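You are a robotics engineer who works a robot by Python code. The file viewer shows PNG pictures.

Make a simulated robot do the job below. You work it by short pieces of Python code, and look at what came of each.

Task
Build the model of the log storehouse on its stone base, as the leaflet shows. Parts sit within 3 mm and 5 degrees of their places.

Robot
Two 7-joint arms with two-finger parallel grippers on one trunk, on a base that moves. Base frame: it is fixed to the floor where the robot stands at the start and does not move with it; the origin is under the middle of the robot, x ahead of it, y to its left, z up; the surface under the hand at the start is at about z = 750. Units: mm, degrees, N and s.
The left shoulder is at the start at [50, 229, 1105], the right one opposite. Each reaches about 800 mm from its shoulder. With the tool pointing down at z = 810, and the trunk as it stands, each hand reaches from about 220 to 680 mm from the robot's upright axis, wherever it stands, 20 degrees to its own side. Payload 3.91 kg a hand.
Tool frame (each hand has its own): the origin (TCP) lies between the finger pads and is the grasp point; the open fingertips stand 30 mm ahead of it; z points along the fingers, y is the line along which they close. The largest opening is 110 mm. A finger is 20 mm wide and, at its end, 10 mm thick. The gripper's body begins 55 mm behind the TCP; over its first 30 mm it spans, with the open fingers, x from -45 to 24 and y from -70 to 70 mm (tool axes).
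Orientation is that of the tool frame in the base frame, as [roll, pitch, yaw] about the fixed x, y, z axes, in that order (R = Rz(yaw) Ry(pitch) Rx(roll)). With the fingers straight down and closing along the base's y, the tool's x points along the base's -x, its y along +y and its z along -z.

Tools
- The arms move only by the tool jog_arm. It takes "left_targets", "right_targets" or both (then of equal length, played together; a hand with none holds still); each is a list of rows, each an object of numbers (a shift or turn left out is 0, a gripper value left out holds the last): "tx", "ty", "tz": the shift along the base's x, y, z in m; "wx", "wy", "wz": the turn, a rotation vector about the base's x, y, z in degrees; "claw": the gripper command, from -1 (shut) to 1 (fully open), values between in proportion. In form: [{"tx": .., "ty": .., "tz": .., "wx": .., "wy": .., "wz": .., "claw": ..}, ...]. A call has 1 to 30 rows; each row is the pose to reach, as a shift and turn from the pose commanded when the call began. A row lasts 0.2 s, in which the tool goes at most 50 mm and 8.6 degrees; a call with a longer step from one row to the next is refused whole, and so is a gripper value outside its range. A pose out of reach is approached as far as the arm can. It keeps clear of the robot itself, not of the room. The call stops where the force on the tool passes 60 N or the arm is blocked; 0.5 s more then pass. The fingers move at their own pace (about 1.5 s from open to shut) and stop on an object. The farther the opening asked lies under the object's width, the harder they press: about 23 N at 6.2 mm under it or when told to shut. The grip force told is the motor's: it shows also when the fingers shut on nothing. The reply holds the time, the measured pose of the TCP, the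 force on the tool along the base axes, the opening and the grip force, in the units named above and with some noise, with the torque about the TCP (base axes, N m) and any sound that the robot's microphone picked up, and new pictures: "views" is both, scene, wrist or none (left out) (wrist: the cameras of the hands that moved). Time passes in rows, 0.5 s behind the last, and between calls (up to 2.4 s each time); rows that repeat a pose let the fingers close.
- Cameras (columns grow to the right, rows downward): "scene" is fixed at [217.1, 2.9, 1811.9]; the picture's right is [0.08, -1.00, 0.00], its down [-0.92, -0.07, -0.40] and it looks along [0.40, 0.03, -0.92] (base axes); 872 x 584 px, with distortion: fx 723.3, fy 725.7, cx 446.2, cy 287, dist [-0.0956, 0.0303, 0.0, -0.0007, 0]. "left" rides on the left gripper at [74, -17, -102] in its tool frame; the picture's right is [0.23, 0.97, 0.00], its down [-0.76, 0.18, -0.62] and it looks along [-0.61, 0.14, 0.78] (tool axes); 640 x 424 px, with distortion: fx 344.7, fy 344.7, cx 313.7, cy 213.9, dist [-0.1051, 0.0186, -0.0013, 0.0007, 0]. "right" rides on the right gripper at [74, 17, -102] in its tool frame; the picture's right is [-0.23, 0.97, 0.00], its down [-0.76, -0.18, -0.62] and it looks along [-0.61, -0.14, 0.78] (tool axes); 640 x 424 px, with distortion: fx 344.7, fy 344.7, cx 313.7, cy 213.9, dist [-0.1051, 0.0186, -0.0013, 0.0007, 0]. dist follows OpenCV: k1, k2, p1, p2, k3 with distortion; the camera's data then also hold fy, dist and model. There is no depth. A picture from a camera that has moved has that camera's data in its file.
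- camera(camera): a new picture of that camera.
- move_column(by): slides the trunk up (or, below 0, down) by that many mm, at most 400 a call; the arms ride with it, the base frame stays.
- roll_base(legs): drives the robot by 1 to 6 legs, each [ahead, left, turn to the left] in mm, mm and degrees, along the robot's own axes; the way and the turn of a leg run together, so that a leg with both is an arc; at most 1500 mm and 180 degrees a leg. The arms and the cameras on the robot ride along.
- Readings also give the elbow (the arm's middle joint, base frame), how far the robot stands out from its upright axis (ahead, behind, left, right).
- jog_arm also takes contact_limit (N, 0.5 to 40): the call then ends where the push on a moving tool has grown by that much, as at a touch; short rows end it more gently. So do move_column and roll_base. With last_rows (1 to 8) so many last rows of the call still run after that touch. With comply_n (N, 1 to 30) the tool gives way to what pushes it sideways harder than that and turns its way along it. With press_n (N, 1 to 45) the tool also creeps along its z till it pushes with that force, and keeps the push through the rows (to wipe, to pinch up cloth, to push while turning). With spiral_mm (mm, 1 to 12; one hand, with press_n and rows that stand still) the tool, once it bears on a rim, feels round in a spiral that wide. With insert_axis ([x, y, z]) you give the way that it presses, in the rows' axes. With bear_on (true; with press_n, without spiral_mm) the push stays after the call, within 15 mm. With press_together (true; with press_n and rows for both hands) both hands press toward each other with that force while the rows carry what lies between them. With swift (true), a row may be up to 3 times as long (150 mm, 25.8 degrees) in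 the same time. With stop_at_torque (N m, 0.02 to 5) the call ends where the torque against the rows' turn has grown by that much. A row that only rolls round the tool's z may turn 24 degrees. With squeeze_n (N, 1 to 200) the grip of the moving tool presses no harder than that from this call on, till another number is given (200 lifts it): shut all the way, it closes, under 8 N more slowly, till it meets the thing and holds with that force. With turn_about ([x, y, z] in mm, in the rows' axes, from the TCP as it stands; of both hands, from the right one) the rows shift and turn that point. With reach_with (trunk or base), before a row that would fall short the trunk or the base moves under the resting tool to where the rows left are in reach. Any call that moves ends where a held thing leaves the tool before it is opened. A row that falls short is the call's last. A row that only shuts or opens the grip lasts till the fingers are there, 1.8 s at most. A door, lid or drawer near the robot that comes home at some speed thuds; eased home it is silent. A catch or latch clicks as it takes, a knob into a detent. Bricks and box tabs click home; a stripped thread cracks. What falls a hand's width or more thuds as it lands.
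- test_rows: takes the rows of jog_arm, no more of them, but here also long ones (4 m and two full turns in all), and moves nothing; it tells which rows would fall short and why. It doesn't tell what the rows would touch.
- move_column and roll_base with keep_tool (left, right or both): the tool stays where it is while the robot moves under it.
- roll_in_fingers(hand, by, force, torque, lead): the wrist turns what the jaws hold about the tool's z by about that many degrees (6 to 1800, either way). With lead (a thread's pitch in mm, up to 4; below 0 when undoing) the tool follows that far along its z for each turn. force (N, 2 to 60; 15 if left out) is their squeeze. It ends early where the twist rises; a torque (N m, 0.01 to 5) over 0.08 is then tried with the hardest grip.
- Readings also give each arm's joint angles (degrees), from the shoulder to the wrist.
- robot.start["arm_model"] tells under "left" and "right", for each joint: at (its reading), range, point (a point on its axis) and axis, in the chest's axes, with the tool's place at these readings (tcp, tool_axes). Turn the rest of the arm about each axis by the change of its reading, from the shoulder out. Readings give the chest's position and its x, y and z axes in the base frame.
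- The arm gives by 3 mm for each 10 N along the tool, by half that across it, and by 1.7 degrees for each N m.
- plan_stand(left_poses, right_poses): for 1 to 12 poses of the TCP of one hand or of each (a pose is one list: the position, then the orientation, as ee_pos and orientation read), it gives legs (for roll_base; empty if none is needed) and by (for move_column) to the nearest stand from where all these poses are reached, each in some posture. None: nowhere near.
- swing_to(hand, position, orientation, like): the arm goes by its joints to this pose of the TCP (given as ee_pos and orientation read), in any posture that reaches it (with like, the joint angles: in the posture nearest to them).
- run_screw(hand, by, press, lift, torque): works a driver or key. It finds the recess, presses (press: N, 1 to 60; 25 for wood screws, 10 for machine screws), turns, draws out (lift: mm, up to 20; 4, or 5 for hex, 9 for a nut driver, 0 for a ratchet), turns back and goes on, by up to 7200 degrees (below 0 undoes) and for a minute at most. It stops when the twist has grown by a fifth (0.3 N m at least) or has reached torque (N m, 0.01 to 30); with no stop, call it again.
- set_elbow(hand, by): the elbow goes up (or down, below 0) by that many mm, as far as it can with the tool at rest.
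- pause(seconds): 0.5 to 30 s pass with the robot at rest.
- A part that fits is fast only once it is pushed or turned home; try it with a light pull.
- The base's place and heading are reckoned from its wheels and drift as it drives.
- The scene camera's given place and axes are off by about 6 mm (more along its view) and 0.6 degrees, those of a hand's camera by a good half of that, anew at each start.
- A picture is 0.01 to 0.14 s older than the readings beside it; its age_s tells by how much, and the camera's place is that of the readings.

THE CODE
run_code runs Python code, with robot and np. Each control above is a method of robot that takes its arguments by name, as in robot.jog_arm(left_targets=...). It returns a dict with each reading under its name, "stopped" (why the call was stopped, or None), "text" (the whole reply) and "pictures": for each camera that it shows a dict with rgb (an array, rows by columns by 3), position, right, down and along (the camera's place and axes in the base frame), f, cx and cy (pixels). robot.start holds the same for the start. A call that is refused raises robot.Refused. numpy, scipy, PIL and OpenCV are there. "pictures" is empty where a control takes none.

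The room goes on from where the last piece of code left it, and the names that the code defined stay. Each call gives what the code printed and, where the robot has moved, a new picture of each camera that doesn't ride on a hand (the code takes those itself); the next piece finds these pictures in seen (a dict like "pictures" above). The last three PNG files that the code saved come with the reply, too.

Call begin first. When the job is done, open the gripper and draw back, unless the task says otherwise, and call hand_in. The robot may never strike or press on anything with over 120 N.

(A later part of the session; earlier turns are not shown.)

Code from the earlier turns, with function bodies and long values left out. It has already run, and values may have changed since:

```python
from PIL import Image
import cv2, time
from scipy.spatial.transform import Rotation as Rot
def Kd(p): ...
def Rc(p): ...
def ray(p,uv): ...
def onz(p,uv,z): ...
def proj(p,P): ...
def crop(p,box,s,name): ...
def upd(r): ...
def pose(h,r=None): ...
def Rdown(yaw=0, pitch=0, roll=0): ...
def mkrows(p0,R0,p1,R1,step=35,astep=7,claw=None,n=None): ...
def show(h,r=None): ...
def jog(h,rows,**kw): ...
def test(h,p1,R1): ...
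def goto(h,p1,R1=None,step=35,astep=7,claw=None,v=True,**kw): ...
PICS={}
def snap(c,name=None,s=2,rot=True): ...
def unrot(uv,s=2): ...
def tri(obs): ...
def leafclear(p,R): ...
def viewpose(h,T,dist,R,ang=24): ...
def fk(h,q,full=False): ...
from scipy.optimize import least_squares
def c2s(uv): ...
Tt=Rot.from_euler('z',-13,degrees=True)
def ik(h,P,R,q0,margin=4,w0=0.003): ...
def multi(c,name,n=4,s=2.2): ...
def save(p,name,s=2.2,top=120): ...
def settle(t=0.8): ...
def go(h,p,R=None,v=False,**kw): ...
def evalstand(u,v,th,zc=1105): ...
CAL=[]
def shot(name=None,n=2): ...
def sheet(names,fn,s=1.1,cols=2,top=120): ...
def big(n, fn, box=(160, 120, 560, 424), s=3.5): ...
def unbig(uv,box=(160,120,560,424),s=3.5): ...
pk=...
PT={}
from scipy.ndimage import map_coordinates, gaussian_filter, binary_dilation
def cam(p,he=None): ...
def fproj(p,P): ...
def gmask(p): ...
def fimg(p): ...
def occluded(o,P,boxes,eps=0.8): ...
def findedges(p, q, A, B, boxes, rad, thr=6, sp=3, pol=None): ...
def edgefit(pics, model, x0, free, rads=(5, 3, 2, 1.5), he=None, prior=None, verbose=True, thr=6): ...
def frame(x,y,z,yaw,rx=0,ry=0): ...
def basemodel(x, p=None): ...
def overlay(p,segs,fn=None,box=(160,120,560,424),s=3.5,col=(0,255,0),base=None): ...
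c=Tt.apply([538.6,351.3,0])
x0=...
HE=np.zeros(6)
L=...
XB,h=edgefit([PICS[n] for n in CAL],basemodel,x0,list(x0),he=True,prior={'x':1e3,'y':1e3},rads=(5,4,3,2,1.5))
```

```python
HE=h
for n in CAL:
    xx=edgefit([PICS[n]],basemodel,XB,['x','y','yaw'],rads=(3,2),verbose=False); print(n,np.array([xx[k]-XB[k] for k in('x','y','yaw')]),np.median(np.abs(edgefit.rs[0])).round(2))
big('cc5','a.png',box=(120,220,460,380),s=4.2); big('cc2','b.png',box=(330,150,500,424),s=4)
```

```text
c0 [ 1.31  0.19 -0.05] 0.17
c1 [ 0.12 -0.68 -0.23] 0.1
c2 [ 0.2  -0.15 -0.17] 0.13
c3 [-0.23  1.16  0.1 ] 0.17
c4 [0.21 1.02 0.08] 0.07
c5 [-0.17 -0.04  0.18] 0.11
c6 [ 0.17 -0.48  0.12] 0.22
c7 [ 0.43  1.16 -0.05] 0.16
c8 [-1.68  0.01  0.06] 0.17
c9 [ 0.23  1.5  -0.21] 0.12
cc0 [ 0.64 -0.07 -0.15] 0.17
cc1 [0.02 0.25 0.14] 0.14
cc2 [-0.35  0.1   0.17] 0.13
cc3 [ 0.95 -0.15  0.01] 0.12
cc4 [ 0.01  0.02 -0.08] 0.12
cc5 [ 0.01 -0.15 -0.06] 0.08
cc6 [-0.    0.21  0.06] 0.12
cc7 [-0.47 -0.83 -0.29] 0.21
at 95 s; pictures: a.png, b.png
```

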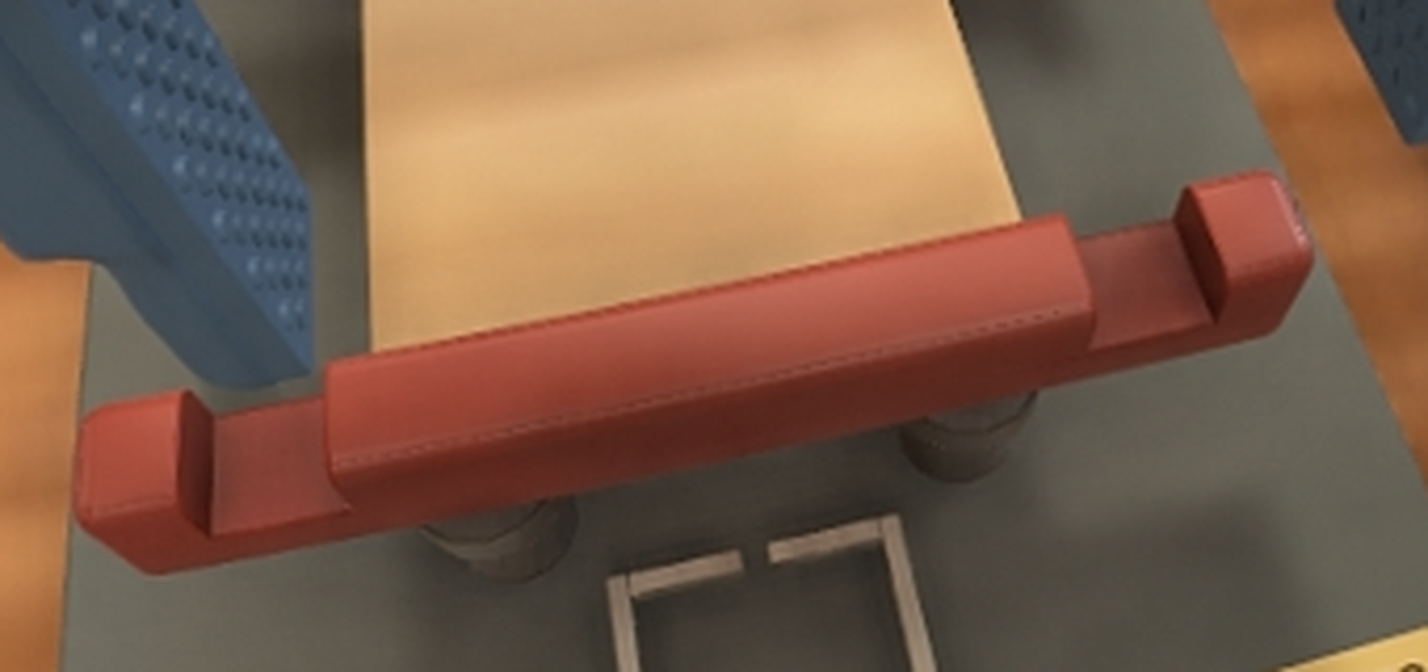

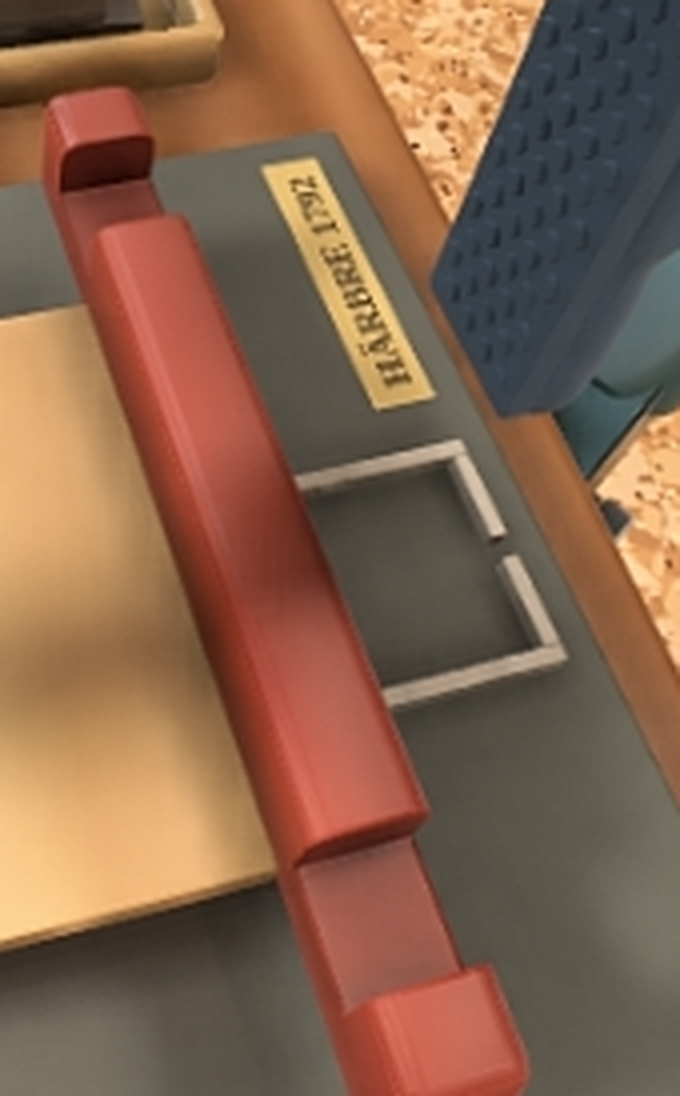

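```python
def sil2(c,hx,y0,y1,rr):
    # 2D rounded rectangle |x|<hx, y0..y1; the two silhouette points seen from c
    pts=[]
    for cx,cy,a0 in [(hx-rr,y1-rr,0),(-hx+rr,y1-rr,90),(-hx+rr,y0+rr,180),(hx-rr,y0+rr,270)]:
        d=np.array([cx-c[0],cy-c[1]]); D=np.hypot(*d); b=np.arctan2(d[1],d[0]); al=np.arcsin(min(1,rr/D)); Lq=np.sqrt(max(D*D-rr*rr,0))
        for sg in (1,-1): pts.append((c[0]+Lq*np.cos(b+sg*al),c[1]+Lq*np.sin(b+sg*al)))
    pts=np.array(pts); m=np.array([0,(y0+y1)/2])-c; dd=pts-c; an=np.arctan2(m[0]*dd[:,1]-m[1]*dd[:,0],dd@m)
    return pts[an.argmin()],pts[an.argmax()]
def logedges(o,M,cp,w,H,ni,no,Lh,nd,rr,ext=0,bottom=True,topn=True):
    # local: x along, y across, z up with 0 at the top; ext: the upper half juts out at +x
    c=(np.array(cp)-o)@M; W=lambda s,t,z:o+M@np.array([s,t,z]); S=[]; hw=w/2
    for pt in sil2(c[1:],hw,-H,0,rr):
        top=pt[1]>-H/2
        S.append((W(-ni+2,*pt),W(ni-2+(ext if top else 0),*pt)))
        for sg in (1,-1):
            e=ext if (sg>0 and top) else 0
            S.append((W(sg*(no+1+e),*pt),W(sg*(Lh-rr+e),*pt)))
    for sg in (1,-1):
        e=ext if sg>0 else 0; k=hw-rr
        if topn:
            S+=[(W(sg*(ni+e),-k,0),W(sg*(ni+e),k,0)),(W(sg*(no+e),-k,0),W(sg*(no+e),k,0))]
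            S+=[(W(sg*(ni+e),-hw+1,-nd),W(sg*(ni+e),hw-1,-nd)),(W(sg*(no+e),-hw+1,-nd),W(sg*(no+e),hw-1,-nd))]
            S+=[(W(sg*(ni+e+1),t,-nd),W(sg*(no+e-1),t,-nd)) if (c[1]*np.sign(t)<hw) else None for t in (-hw,hw)]
    for pt in sil2(np.array([c[0]-ext/2,c[2]]),Lh+ext/2,-H,0,rr):
        S.append((W(pt[0]+ext/2,-hw+rr,pt[1]),W(pt[0]+ext/2,hw-rr,pt[1])) if not(ext and pt[0]>0 and pt[1]<-H/2) else None)
    sh=0.3*rr+0.1
    B=[(W(ext/2,0,-H/2),M,(ni+ext/2-.1,hw-sh,H/2-sh))]
    for sg in (1,-1):
        e=ext if sg>0 else 0
        B.append((W(sg*((no+Lh)/2+e-sh/2),0,-H/2 if not e else -H/4),M,((Lh-no)/2-sh/2-.1,hw-sh,(H/2 if not e else H/4)-sh)))
    B.append((W(0,0,-H/2-(0 if bottom else nd/2)),M,(Lh-sh,hw-sh,max(1,(H/2-nd) if bottom else (H-nd)/2-sh))))
    return S,B
RZ90=Rot.from_euler('z',90,degrees=True).as_matrix()
def sillmodel(x,p):
    S,B0=basemodel(x,p); o,M=frame(x['x'],x['y'],0,x['yaw']); W=lambda a,b,z: o+M@np.array([a,b,z]); B=[B0[2]]; cp=cam(p)['position']
    for s in (-1,1):
        s_,b_=logedges(W(s*x['sa'],0,x['zs']),M@RZ90,cp,x['w'],x['hs'],x['ni'],x['no'],x['Lh'],x['nd'],x['rr'],bottom=False); S+=s_; B+=b_
    return S,B
# move each view's camera so that it agrees with the base model
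def relocate(p,model,X,keys=('x','y','yaw')):
    xx=edgefit([p],model,X,list(keys),rads=(3,2),verbose=False)
    Rr=Rot.from_euler('z',X['yaw']-xx['yaw'],degrees=True); q=dict(p)
    q['position']=Rr.apply(p['position']-np.array([xx['x'],xx['y'],0]))+[X['x'],X['y'],0]
    for k in ('right','down','along'): q[k]=Rr.apply(p[k])
    return q
RP=[relocate(PICS[n],basemodel,XB) for n in CAL]
XS=dict(XB,sa=55,zs=818.5,w=16,hs=20,ni=46,no=64,Lh=78,nd=10,rr=3)
t0=time.time()
XS=edgefit(RP,sillmodel,XS,['x','y','yaw','sa','zs','w','hs','ni','no','Lh','nd','rr','la0','la1','pa0','pa1'],rads=(2.5,1.5,1.2)); print(time.time()-t0)
overlay(RP[15],sillmodel(XS,RP[15])[0],'a.png',box=(120,130,460,380),s=4.2); overlay(RP[4],sillmodel(XS,RP[4])[0],'b.png');
```

```text
{'x': 603.7, 'y': 220.95, 'yaw': -13.42, 'sa': 55.13, 'zs': 816.56, 'w': 16.22, 'hs': 22.08, 'ni': 46.11, 'no': 63.92, 'Lh': 77.3, 'nd': 12.55, 'rr': 5.15, 'la0': -112.55, 'la1': -100.41, 'pa0': -119.28, 'pa1': 89.18}
n [321, 305, 353, 460, 390, 468, 388, 346, 260, 457, 377, 342, 275, 300, 333, 297, 316, 293] med [0.33, 0.15, 0.21, 0.22, 0.2, 0.15, 0.29, 0.29, 0.19, 0.22, 0.23, 0.2, 0.28, 0.17, 0.31, 0.12, 0.21, 0.26]
30.28099012374878
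at 95 s; pictures: a.png, b.png
```

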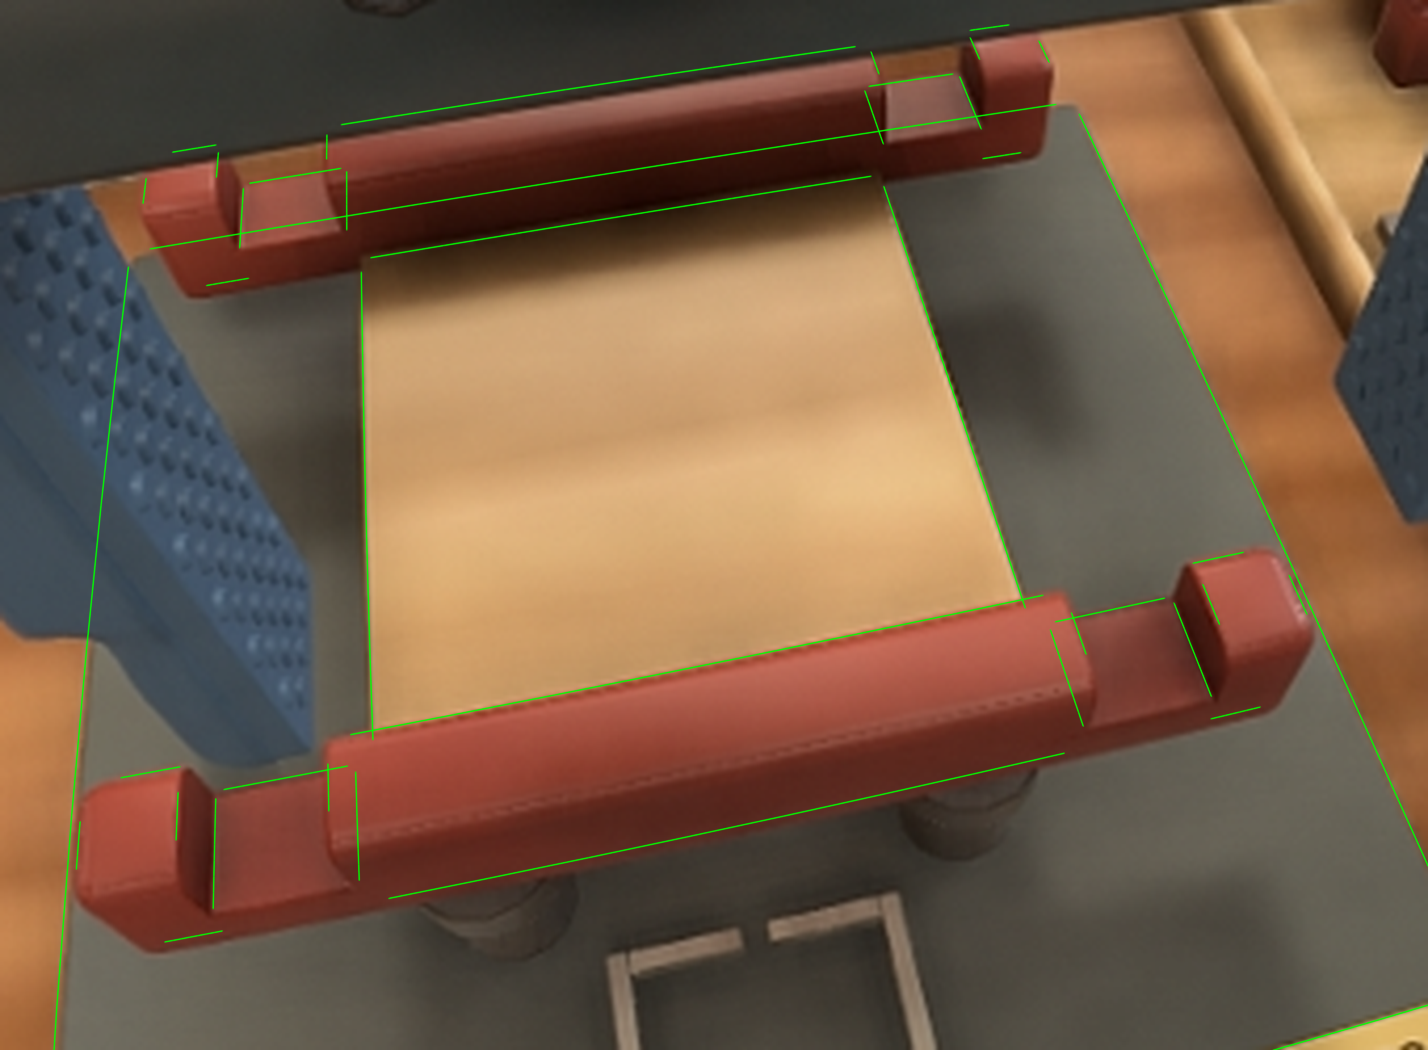

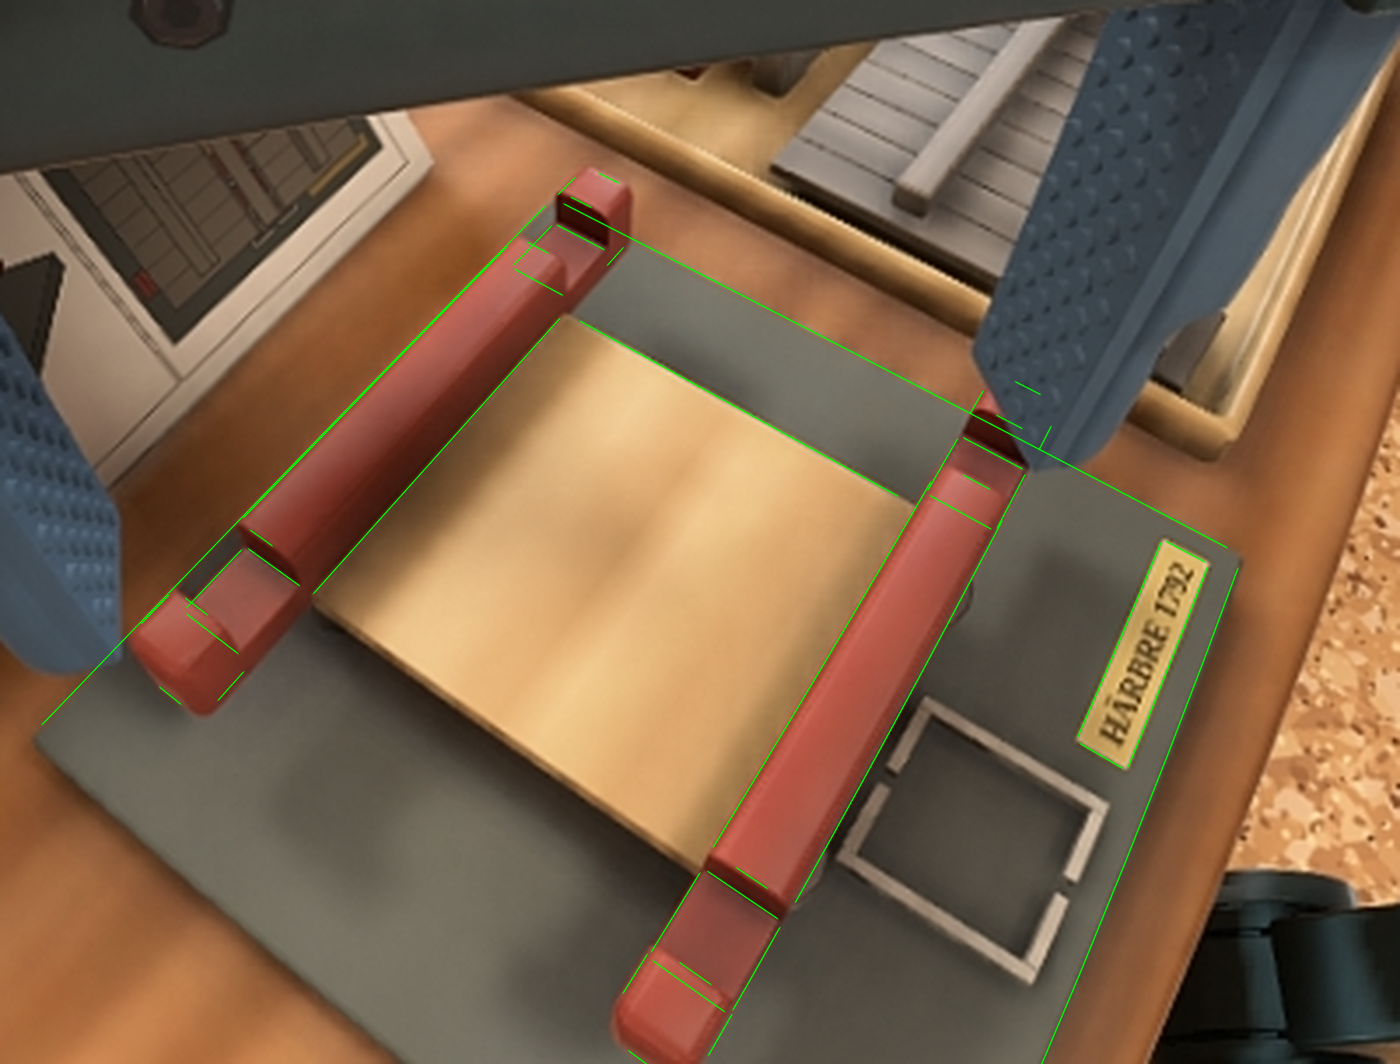

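```python
def T2B(u,v,z): return Tt.apply([u,v,z])
L=[(-13,0,(640,105,900)),(-13,10,(600,105,890)),(-13,0,(640,-110,900)),(-13,10,(600,-110,890)),(-13,0,(500,-90,900)),(-13,0,(500,120,900)),
   (-103,0,(520,130,900)),(-103,0,(530,-80,900)),(-103,0,(690,-90,910)),(-103,0,(690,120,910))]
for i,(yaw,pitch,q) in enumerate(L):
    R=Rdown(yaw,pitch); q=T2B(*q); t=test('right',q,R)
    if 'every' not in t : print(i,t[:150]); continue
    go('right',q,R); shot('t%d'%i)
sheet(['t0','t1','t2','t3'],'a.png'); sheet(['t4','t5','t6','t7','t8','t9'],'b.png')
```

```text
at 120 s; pictures: scene, a.png, b.png
```

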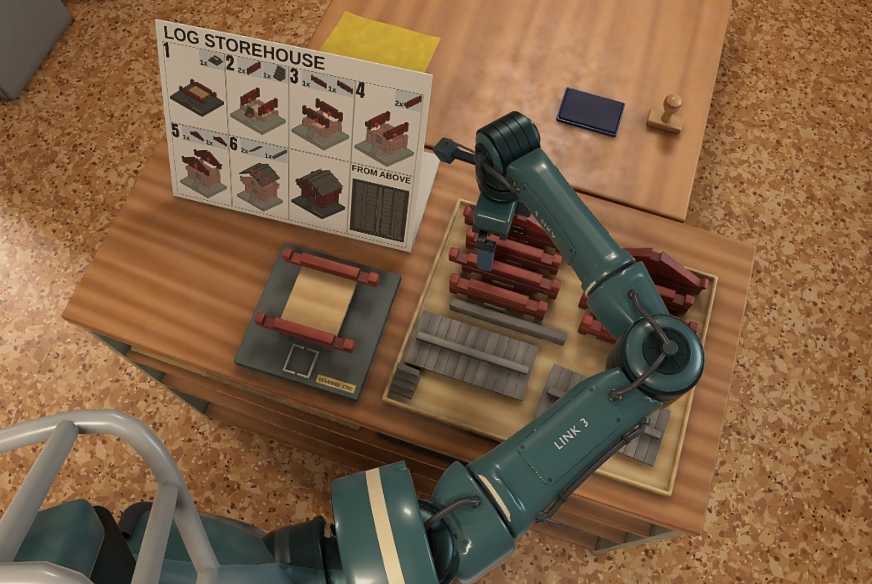

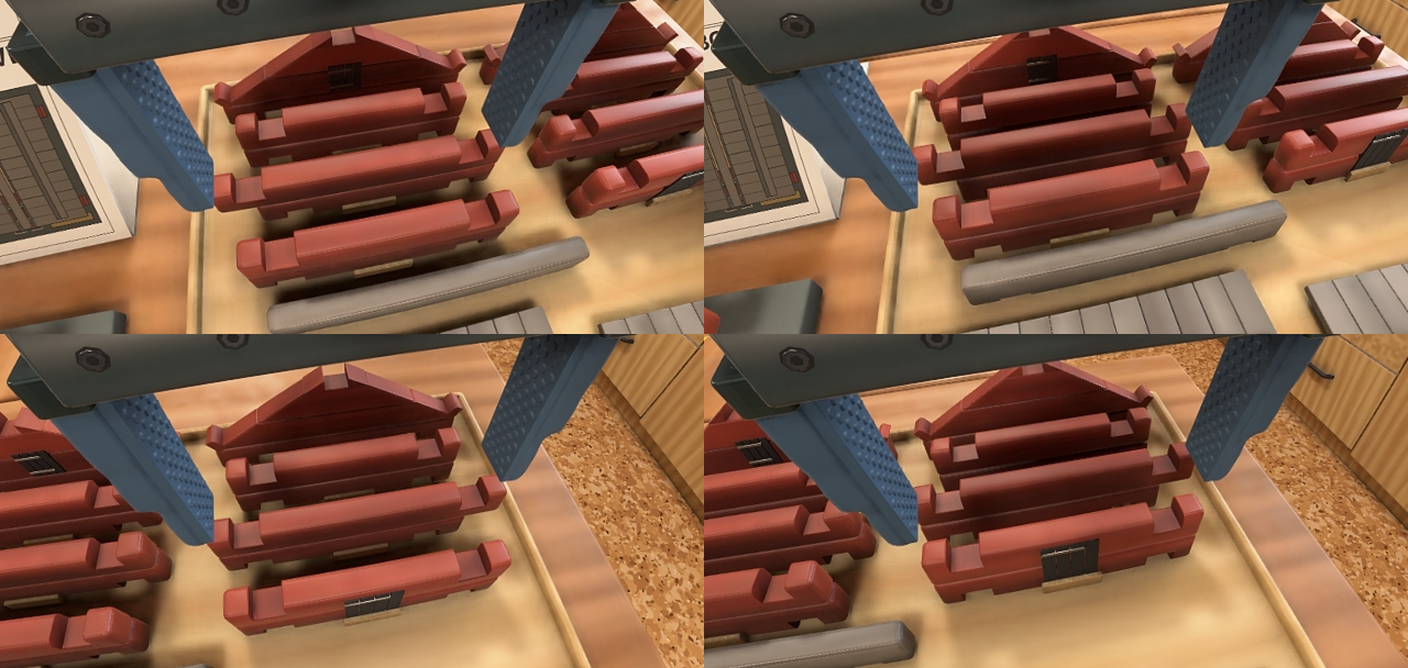

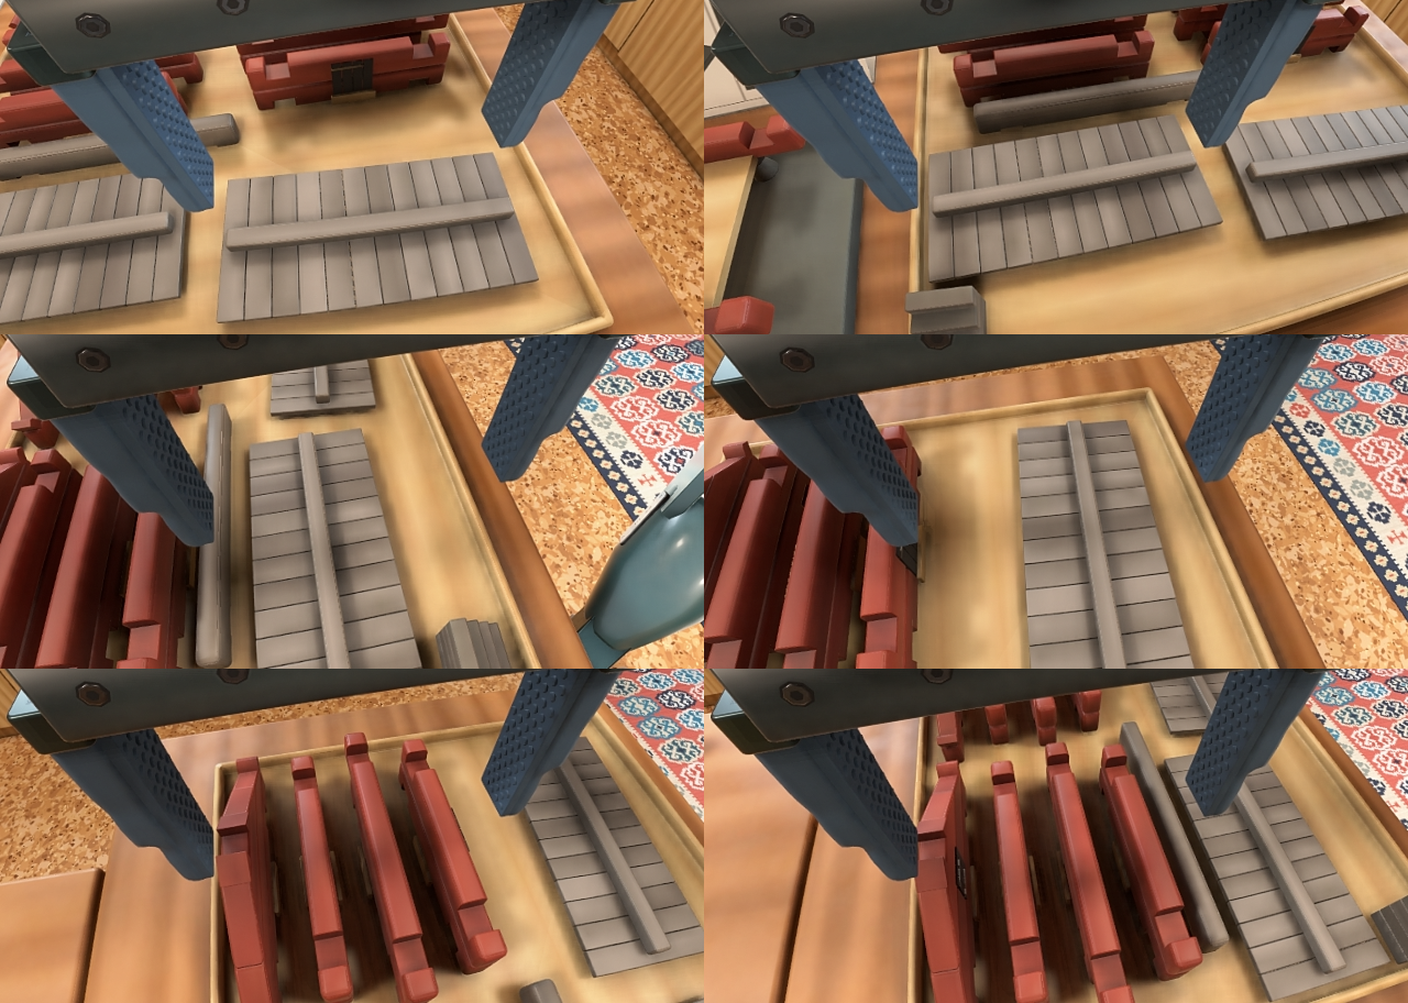

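```python
big('t0','a.png',box=(160,120,560,424)); big('t9','b.png'); big('t8','c.png')
```

```text
at 120 s; pictures: a.png, b.png, c.png
```

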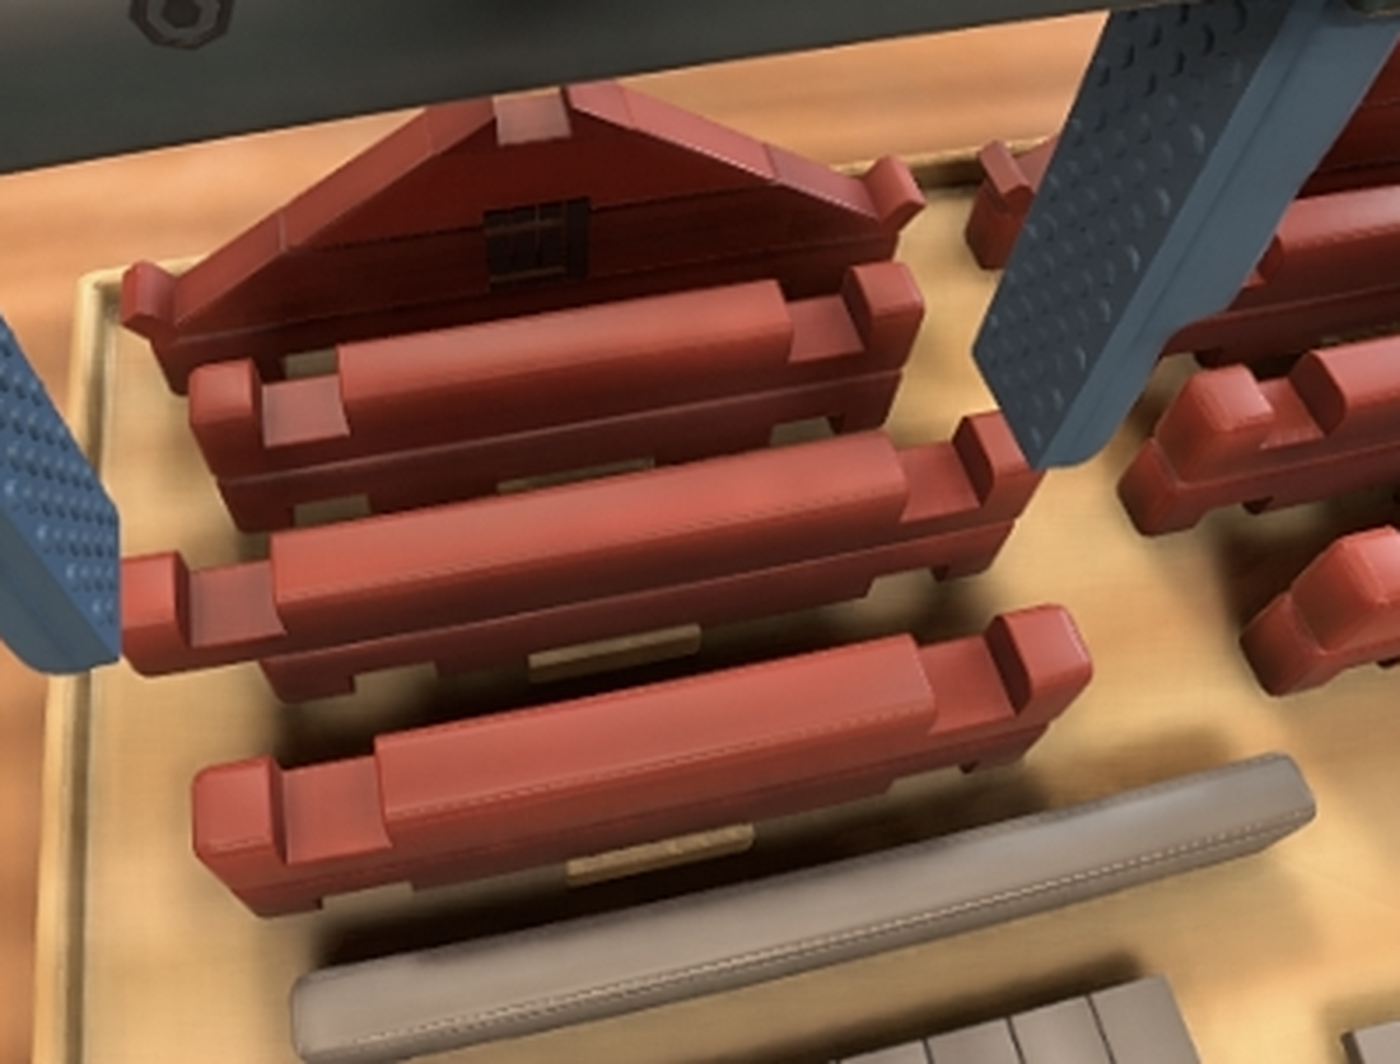

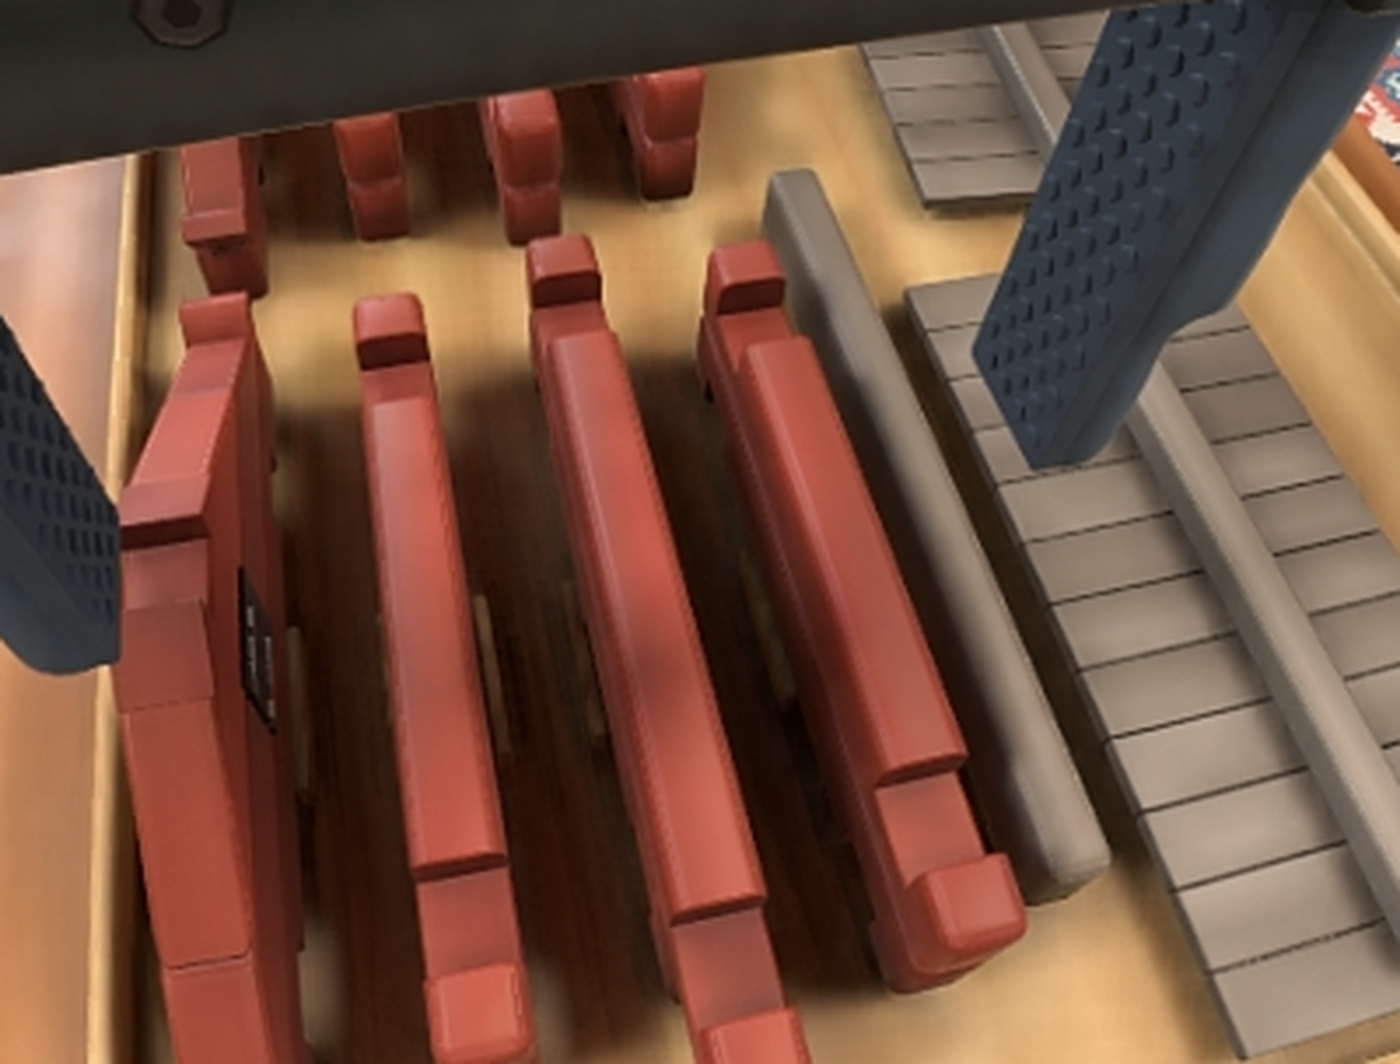

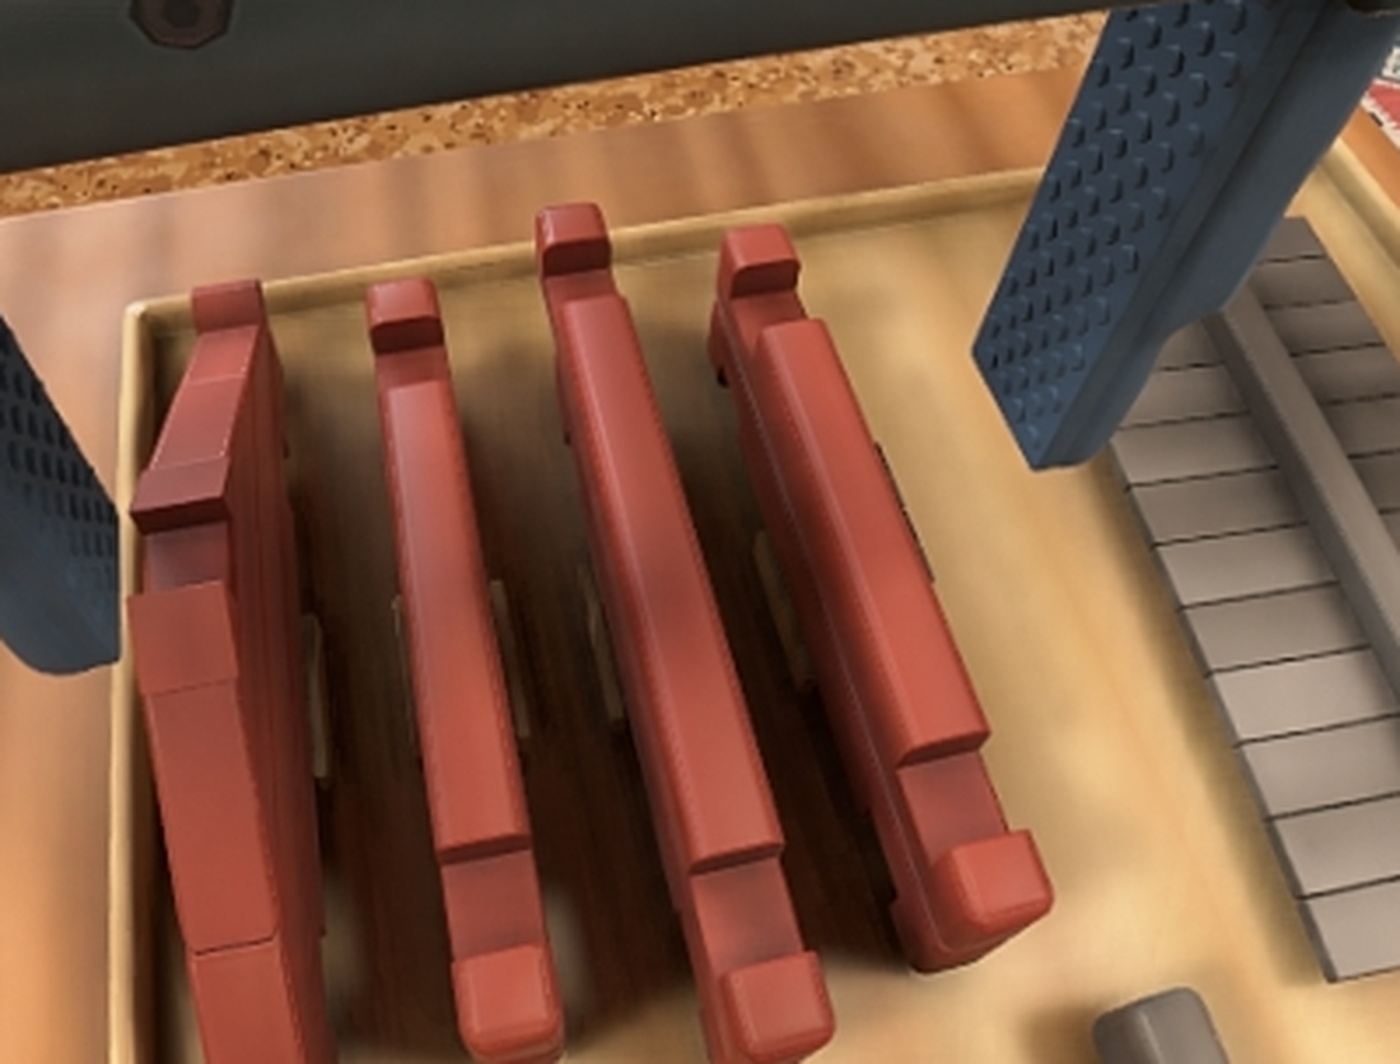

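```python
print(tri([(cam(PICS['t0']),unbig((381,778))),(cam(PICS['t9']),unbig((920,760)))]),tri([(cam(PICS['t0']),unbig((922,668))),(cam(PICS['t9']),unbig((778,340)))]))
LS=dict(w=16.1,H=46,ni=46.1,no=63.95,Lh=77.3,nd=12,rr=4.5,ex=22)
def logmodel2(o,M,cp,sh,ext=0):
    # local: x along, y across, z up, 0 at the top
    w,H,ni,no,Lh,nd,rr=[sh[k] for k in('w','H','ni','no','Lh','nd','rr')]; hw=w/2
    c=(np.array(cp)-o)@M; W=lambda s,t,z:o+M@np.array([s,t,z]); S=[]
    for pt in sil2(c[1:],hw,-H,0,rr):
        top=pt[1]>-H/2
        S.append((W(-ni+2,*pt),W(ni-2+(ext if top else 0),*pt)) if top else None)
        S+=[(W(sg*22,*pt),W(sg*(ni-1),*pt)) if not top else None for sg in(1,-1)]
        for sg in (1,-1):
            e=ext if (sg>0 and top) else 0
            S.append((W(sg*(no+1+e),*pt),W(sg*(Lh-rr+e),*pt)))
    for sg in (1,-1):
        e=ext if sg>0 else 0; k=hw-rr+.5
        S+=[(W(sg*(ni+e),-k,0),W(sg*(ni+e),k,0)),(W(sg*(no+e),-k,0),W(sg*(no+e),k,0))]
        S+=[(W(sg*(ni+e),-hw+1,-nd),W(sg*(ni+e),hw-1,-nd)),(W(sg*(no+e),-hw+1,-nd),W(sg*(no+e),hw-1,-nd))]
        S+=[(W(sg*(ni+e+1),t,-nd),W(sg*(no+e-1),t,-nd)) if (c[1]*np.sign(t)<hw) else None for t in (-hw,hw)]
        t=hw*np.sign(c[1]); vis=abs(c[1])>hw+15
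        S+=[(W(sg*(ni+1),t,-H+nd),W(sg*(no-1),t,-H+nd)) if vis else None]
        # end silhouettes
        ps=sil2(np.array([c[0]-ext/2,c[2]]),Lh+ext/2,-H/2 if (ext and sg>0) else -H,0,rr); pt=[q for q in ps if q[0]*sg>0]
        S.append((W(pt[0][0]+ext/2,-k,pt[0][1]),W(pt[0][0]+ext/2,k,pt[0][1])) if len(pt)==1 else None)
    s_=0.3*rr+0.1
    B=[(W(ext/2,0,-H/4),M,(ni+ext/2-.1,hw-s_,H/4-s_)),(W(0,0,-H*.75),M,(ni-.1,hw-s_,H/4-s_)),(W(0,0,-H/2),M,(Lh-s_,hw-.3,H/2-nd-.2))]
    for sg in (1,-1):
        e=ext if sg>0 else 0
        B.append((W(sg*((no+Lh)/2+e-s_/2),0,-H/4),M,((Lh-no)/2-s_/2-.1,hw-s_,H/4-s_)))
        B.append((W(sg*((no+Lh)/2-s_/2),0,-H*.75),M,((Lh-no)/2-s_/2-.1,hw-s_,H/4-s_)))
    if ext: B.append((W(Lh,0,-(H/2+nd)/2),M,(ext-s_,hw-.3,(H/2-nd)/2-.5)))
    return S,B
def mid2(n,a,b,z):
    P=onz(cam(PICS[n]),unbig([a,b]),z); return P
ini={}
for k,n,a,b,ext in [('L1','t9',(920,760),(778,340),0),('L2','t9',(716,902),(583,335),1),('L3','t9',(460,858),(400,402),0),('R1','t8',(944,742),(792,323),0),('R2','t8',(736,849),(592,299),-1),('R3','t8',(483,843),(418,387),0)]:
    P=mid2(n,a,b,801); d=P[0]-P[1]; print(k,P.mean(0),np.linalg.norm(d),np.degrees(np.arctan2(d[1],d[0])))
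    u=d/np.linalg.norm(d); c=P.mean(0)-u*ext*(np.linalg.norm(d)-92)/2
    ini[k]=dict(x=c[0],y=c[1],yaw=np.degrees(np.arctan2(d[1],d[0]))+(180 if ext<0 else 0),ext=abs(ext))
```

```text
(array([649.96,  -5.12, 799.28]), [0.6, 0.6]) (array([624.67, -93.3 , 803.01]), [0.9, 0.9])
L1 [637.11 -48.86 801.  ] 93.18952606601992 73.2349536655781
L2 [677.55 -56.95 801.  ] 117.84261255443722 73.86368943932743
L3 [715.78 -69.98 801.  ] 92.8041258171519 74.49482788636155
R1 [ 583.7  -250.94  801.  ] 93.42290879439071 73.44274338278812
R2 [ 622.26 -264.43  801.  ] 117.8861447943793 74.16743841148774
R3 [ 662.02 -271.93  801.  ] 92.60870612572279 74.01440646440746
at 120 s; pictures: none, as the robot has not moved
```

```python
def traymodel(names):
    def f(x,p):
        S=[];B=[]; cp=cam(p)['position']
        for k in names:
            o,M=frame(x[k+'x'],x[k+'y'],x['zt'],x[k+'yaw']); s,b=logmodel2(o,M,cp,x,ext=x['ex'] if ini[k]['ext'] else 0); S+=s; B+=b
        return S,B
    return f
XT=dict(LS,ex=25,zt=801.5)
for k in ini:
    for j in('x','y','yaw'): XT[k+j]=ini[k][j]
t0=time.time()
for names,ps in [(['L1','L2','L3'],['t0','t1','t9']),(['R1','R2','R3'],['t2','t3','t8'])]:
    XT=edgefit([PICS[n] for n in ps],traymodel(names),XT,[k+j for k in names for j in('x','y','yaw')]+['zt','H','ex','nd','w','rr','Lh'],rads=(3,2,1.5))
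    overlay(PICS[ps[1]],traymodel(names)(XT,PICS[ps[1]])[0],names[0]+'.png')
print(time.time()-t0)
```

```text
{'L1x': 637.08, 'L1y': -48.94, 'L1yaw': 74.6, 'L2x': 673.85, 'L2y': -69.52, 'L2yaw': 74.59, 'L3x': 716.23, 'L3y': -69.4, 'L3yaw': 74.48, 'zt': 804.51, 'H': 49.98, 'ex': 24.82, 'nd': 13.13, 'w': 15.85, 'rr': 5.24, 'Lh': 77.32}
n [321, 287, 299] med [0.16, 0.17, 0.2]
{'R1x': 583.28, 'R1y': -251.08, 'R1yaw': 74.61, 'R2x': 625.35, 'R2y': -252.46, 'R2yaw': 254.5, 'R3x': 662.44, 'R3y': -271.39, 'R3yaw': 74.32, 'zt': 807.06, 'H': 54.73, 'ex': 22.59, 'nd': 14.29, 'w': 15.32, 'rr': 7.7, 'Lh': 77.65}
n [294, 236, 296] med [0.33, 0.46, 0.24]
27.60646152496338
at 120 s; pictures: L1.png, R1.png
```

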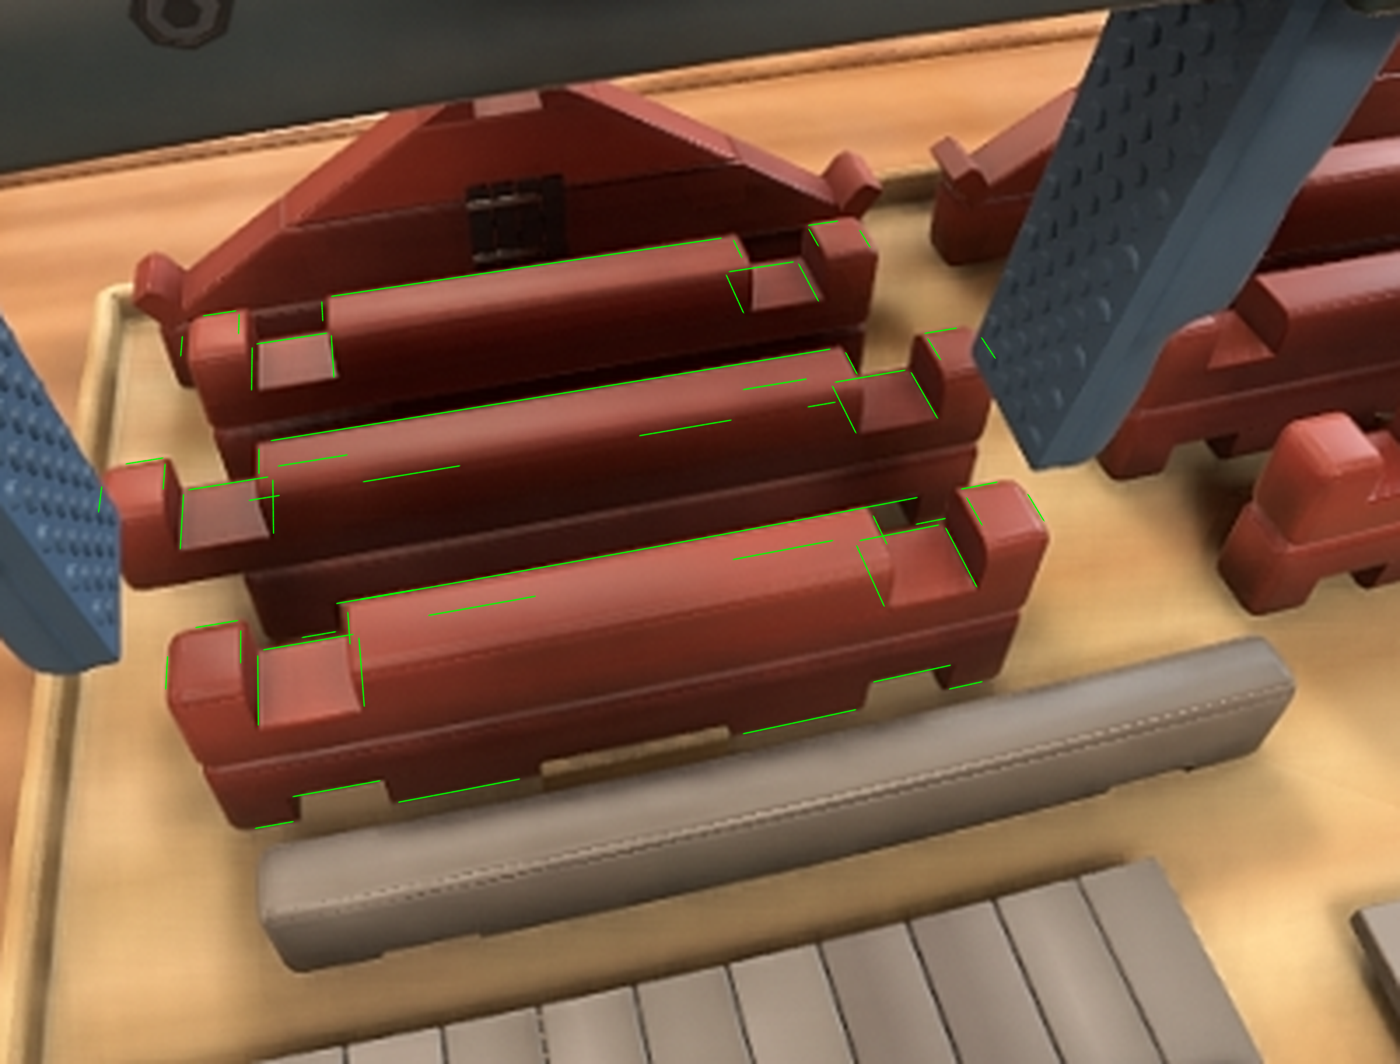

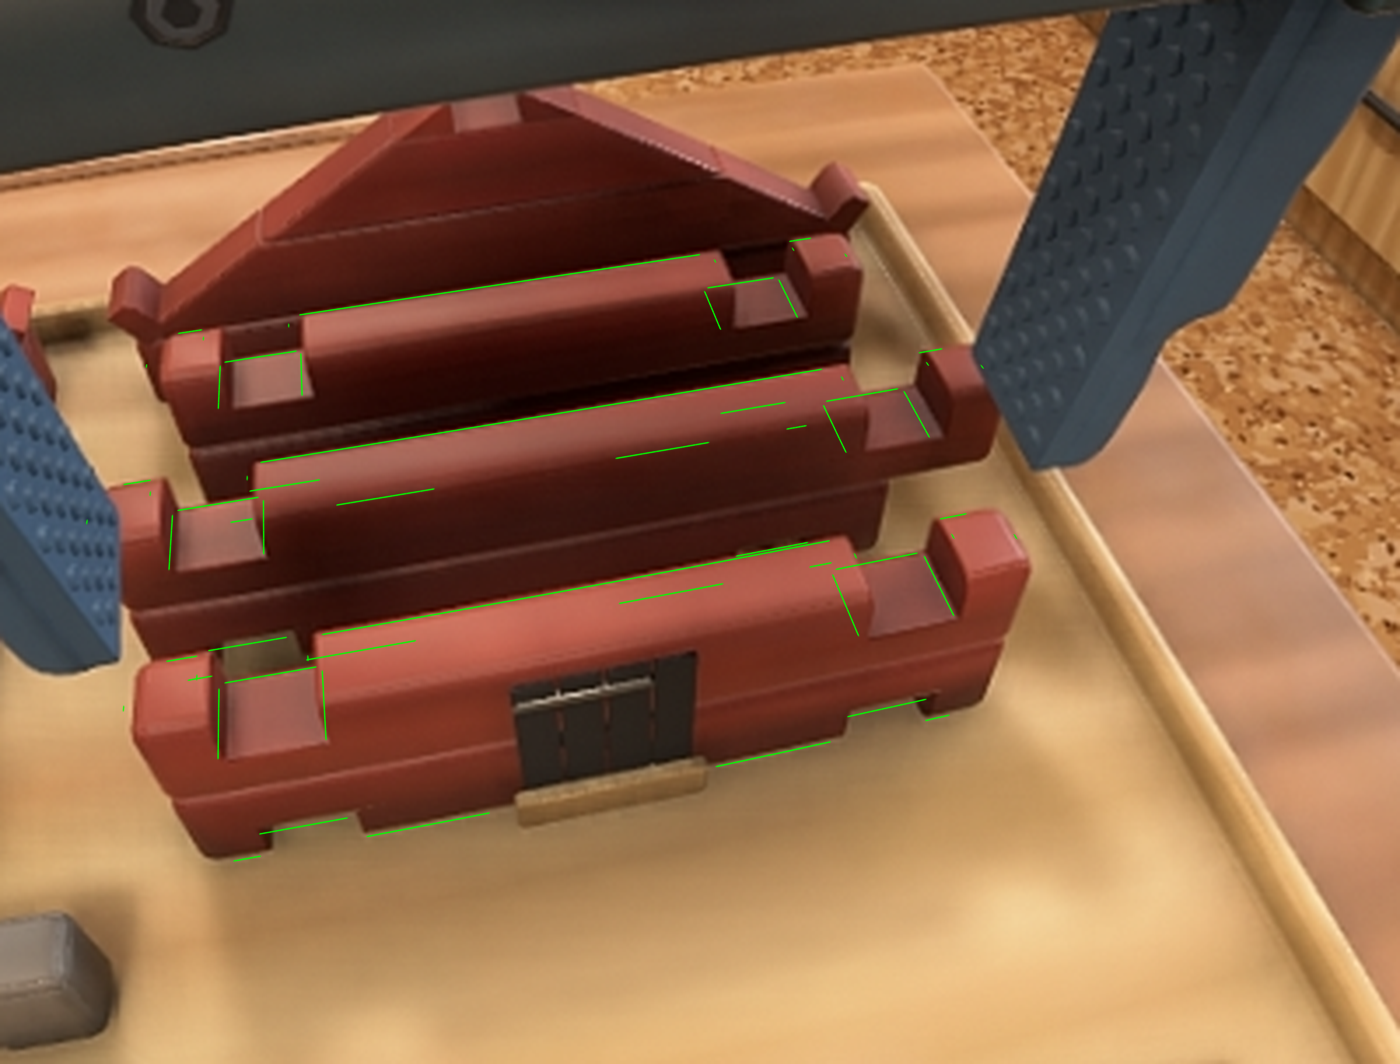

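```python
LS=dict(w=16.0,H=49,ni=46.1,no=63.95,Lh=77.3,nd=12.6,rr=5,ex=24.8)
def toolcam(p):
    q=cam(p); P,R=p['tcp']; q=dict(q); q['position']=R.inv().apply(q['position']-P)
    for k in('right','down','along'): q[k]=R.inv().apply(q[k])
    return q
tc=toolcam(PICS['t1']); print(tc['position'],tc['along'])
def onplane(q,uv,ax,val):
    v=ray(q,uv); o=np.array(q['position']); t=(val-o[ax])/v[:,ax]; return o+v*t[:,None]
big('t1','a.png',box=(400,110,620,270),s=6); big('t1','b.png',box=(20,150,220,330),s=6)
print(onplane(tc,unbig([(1035,468),(1085,462),(1140,395),(1180,325),(1228,305),(1390,60)]),0,10))
print(onplane(tc,unbig([(975,355)]),0,-10))
```

```text
[ 73.13  18.81 -98.61] [-0.61 -0.15  0.78]
[[ 10.   -57.37  31.47]
 [ 10.   -65.27  33.08]
 [ 10.   -67.37  18.53]
 [ 10.   -66.69   4.57]
 [ 10.   -72.12   2.51]
 [ 10.   -72.75 -32.71]]
[[-10.   -58.91  33.93]]
at 120 s; pictures: a.png, b.png
```

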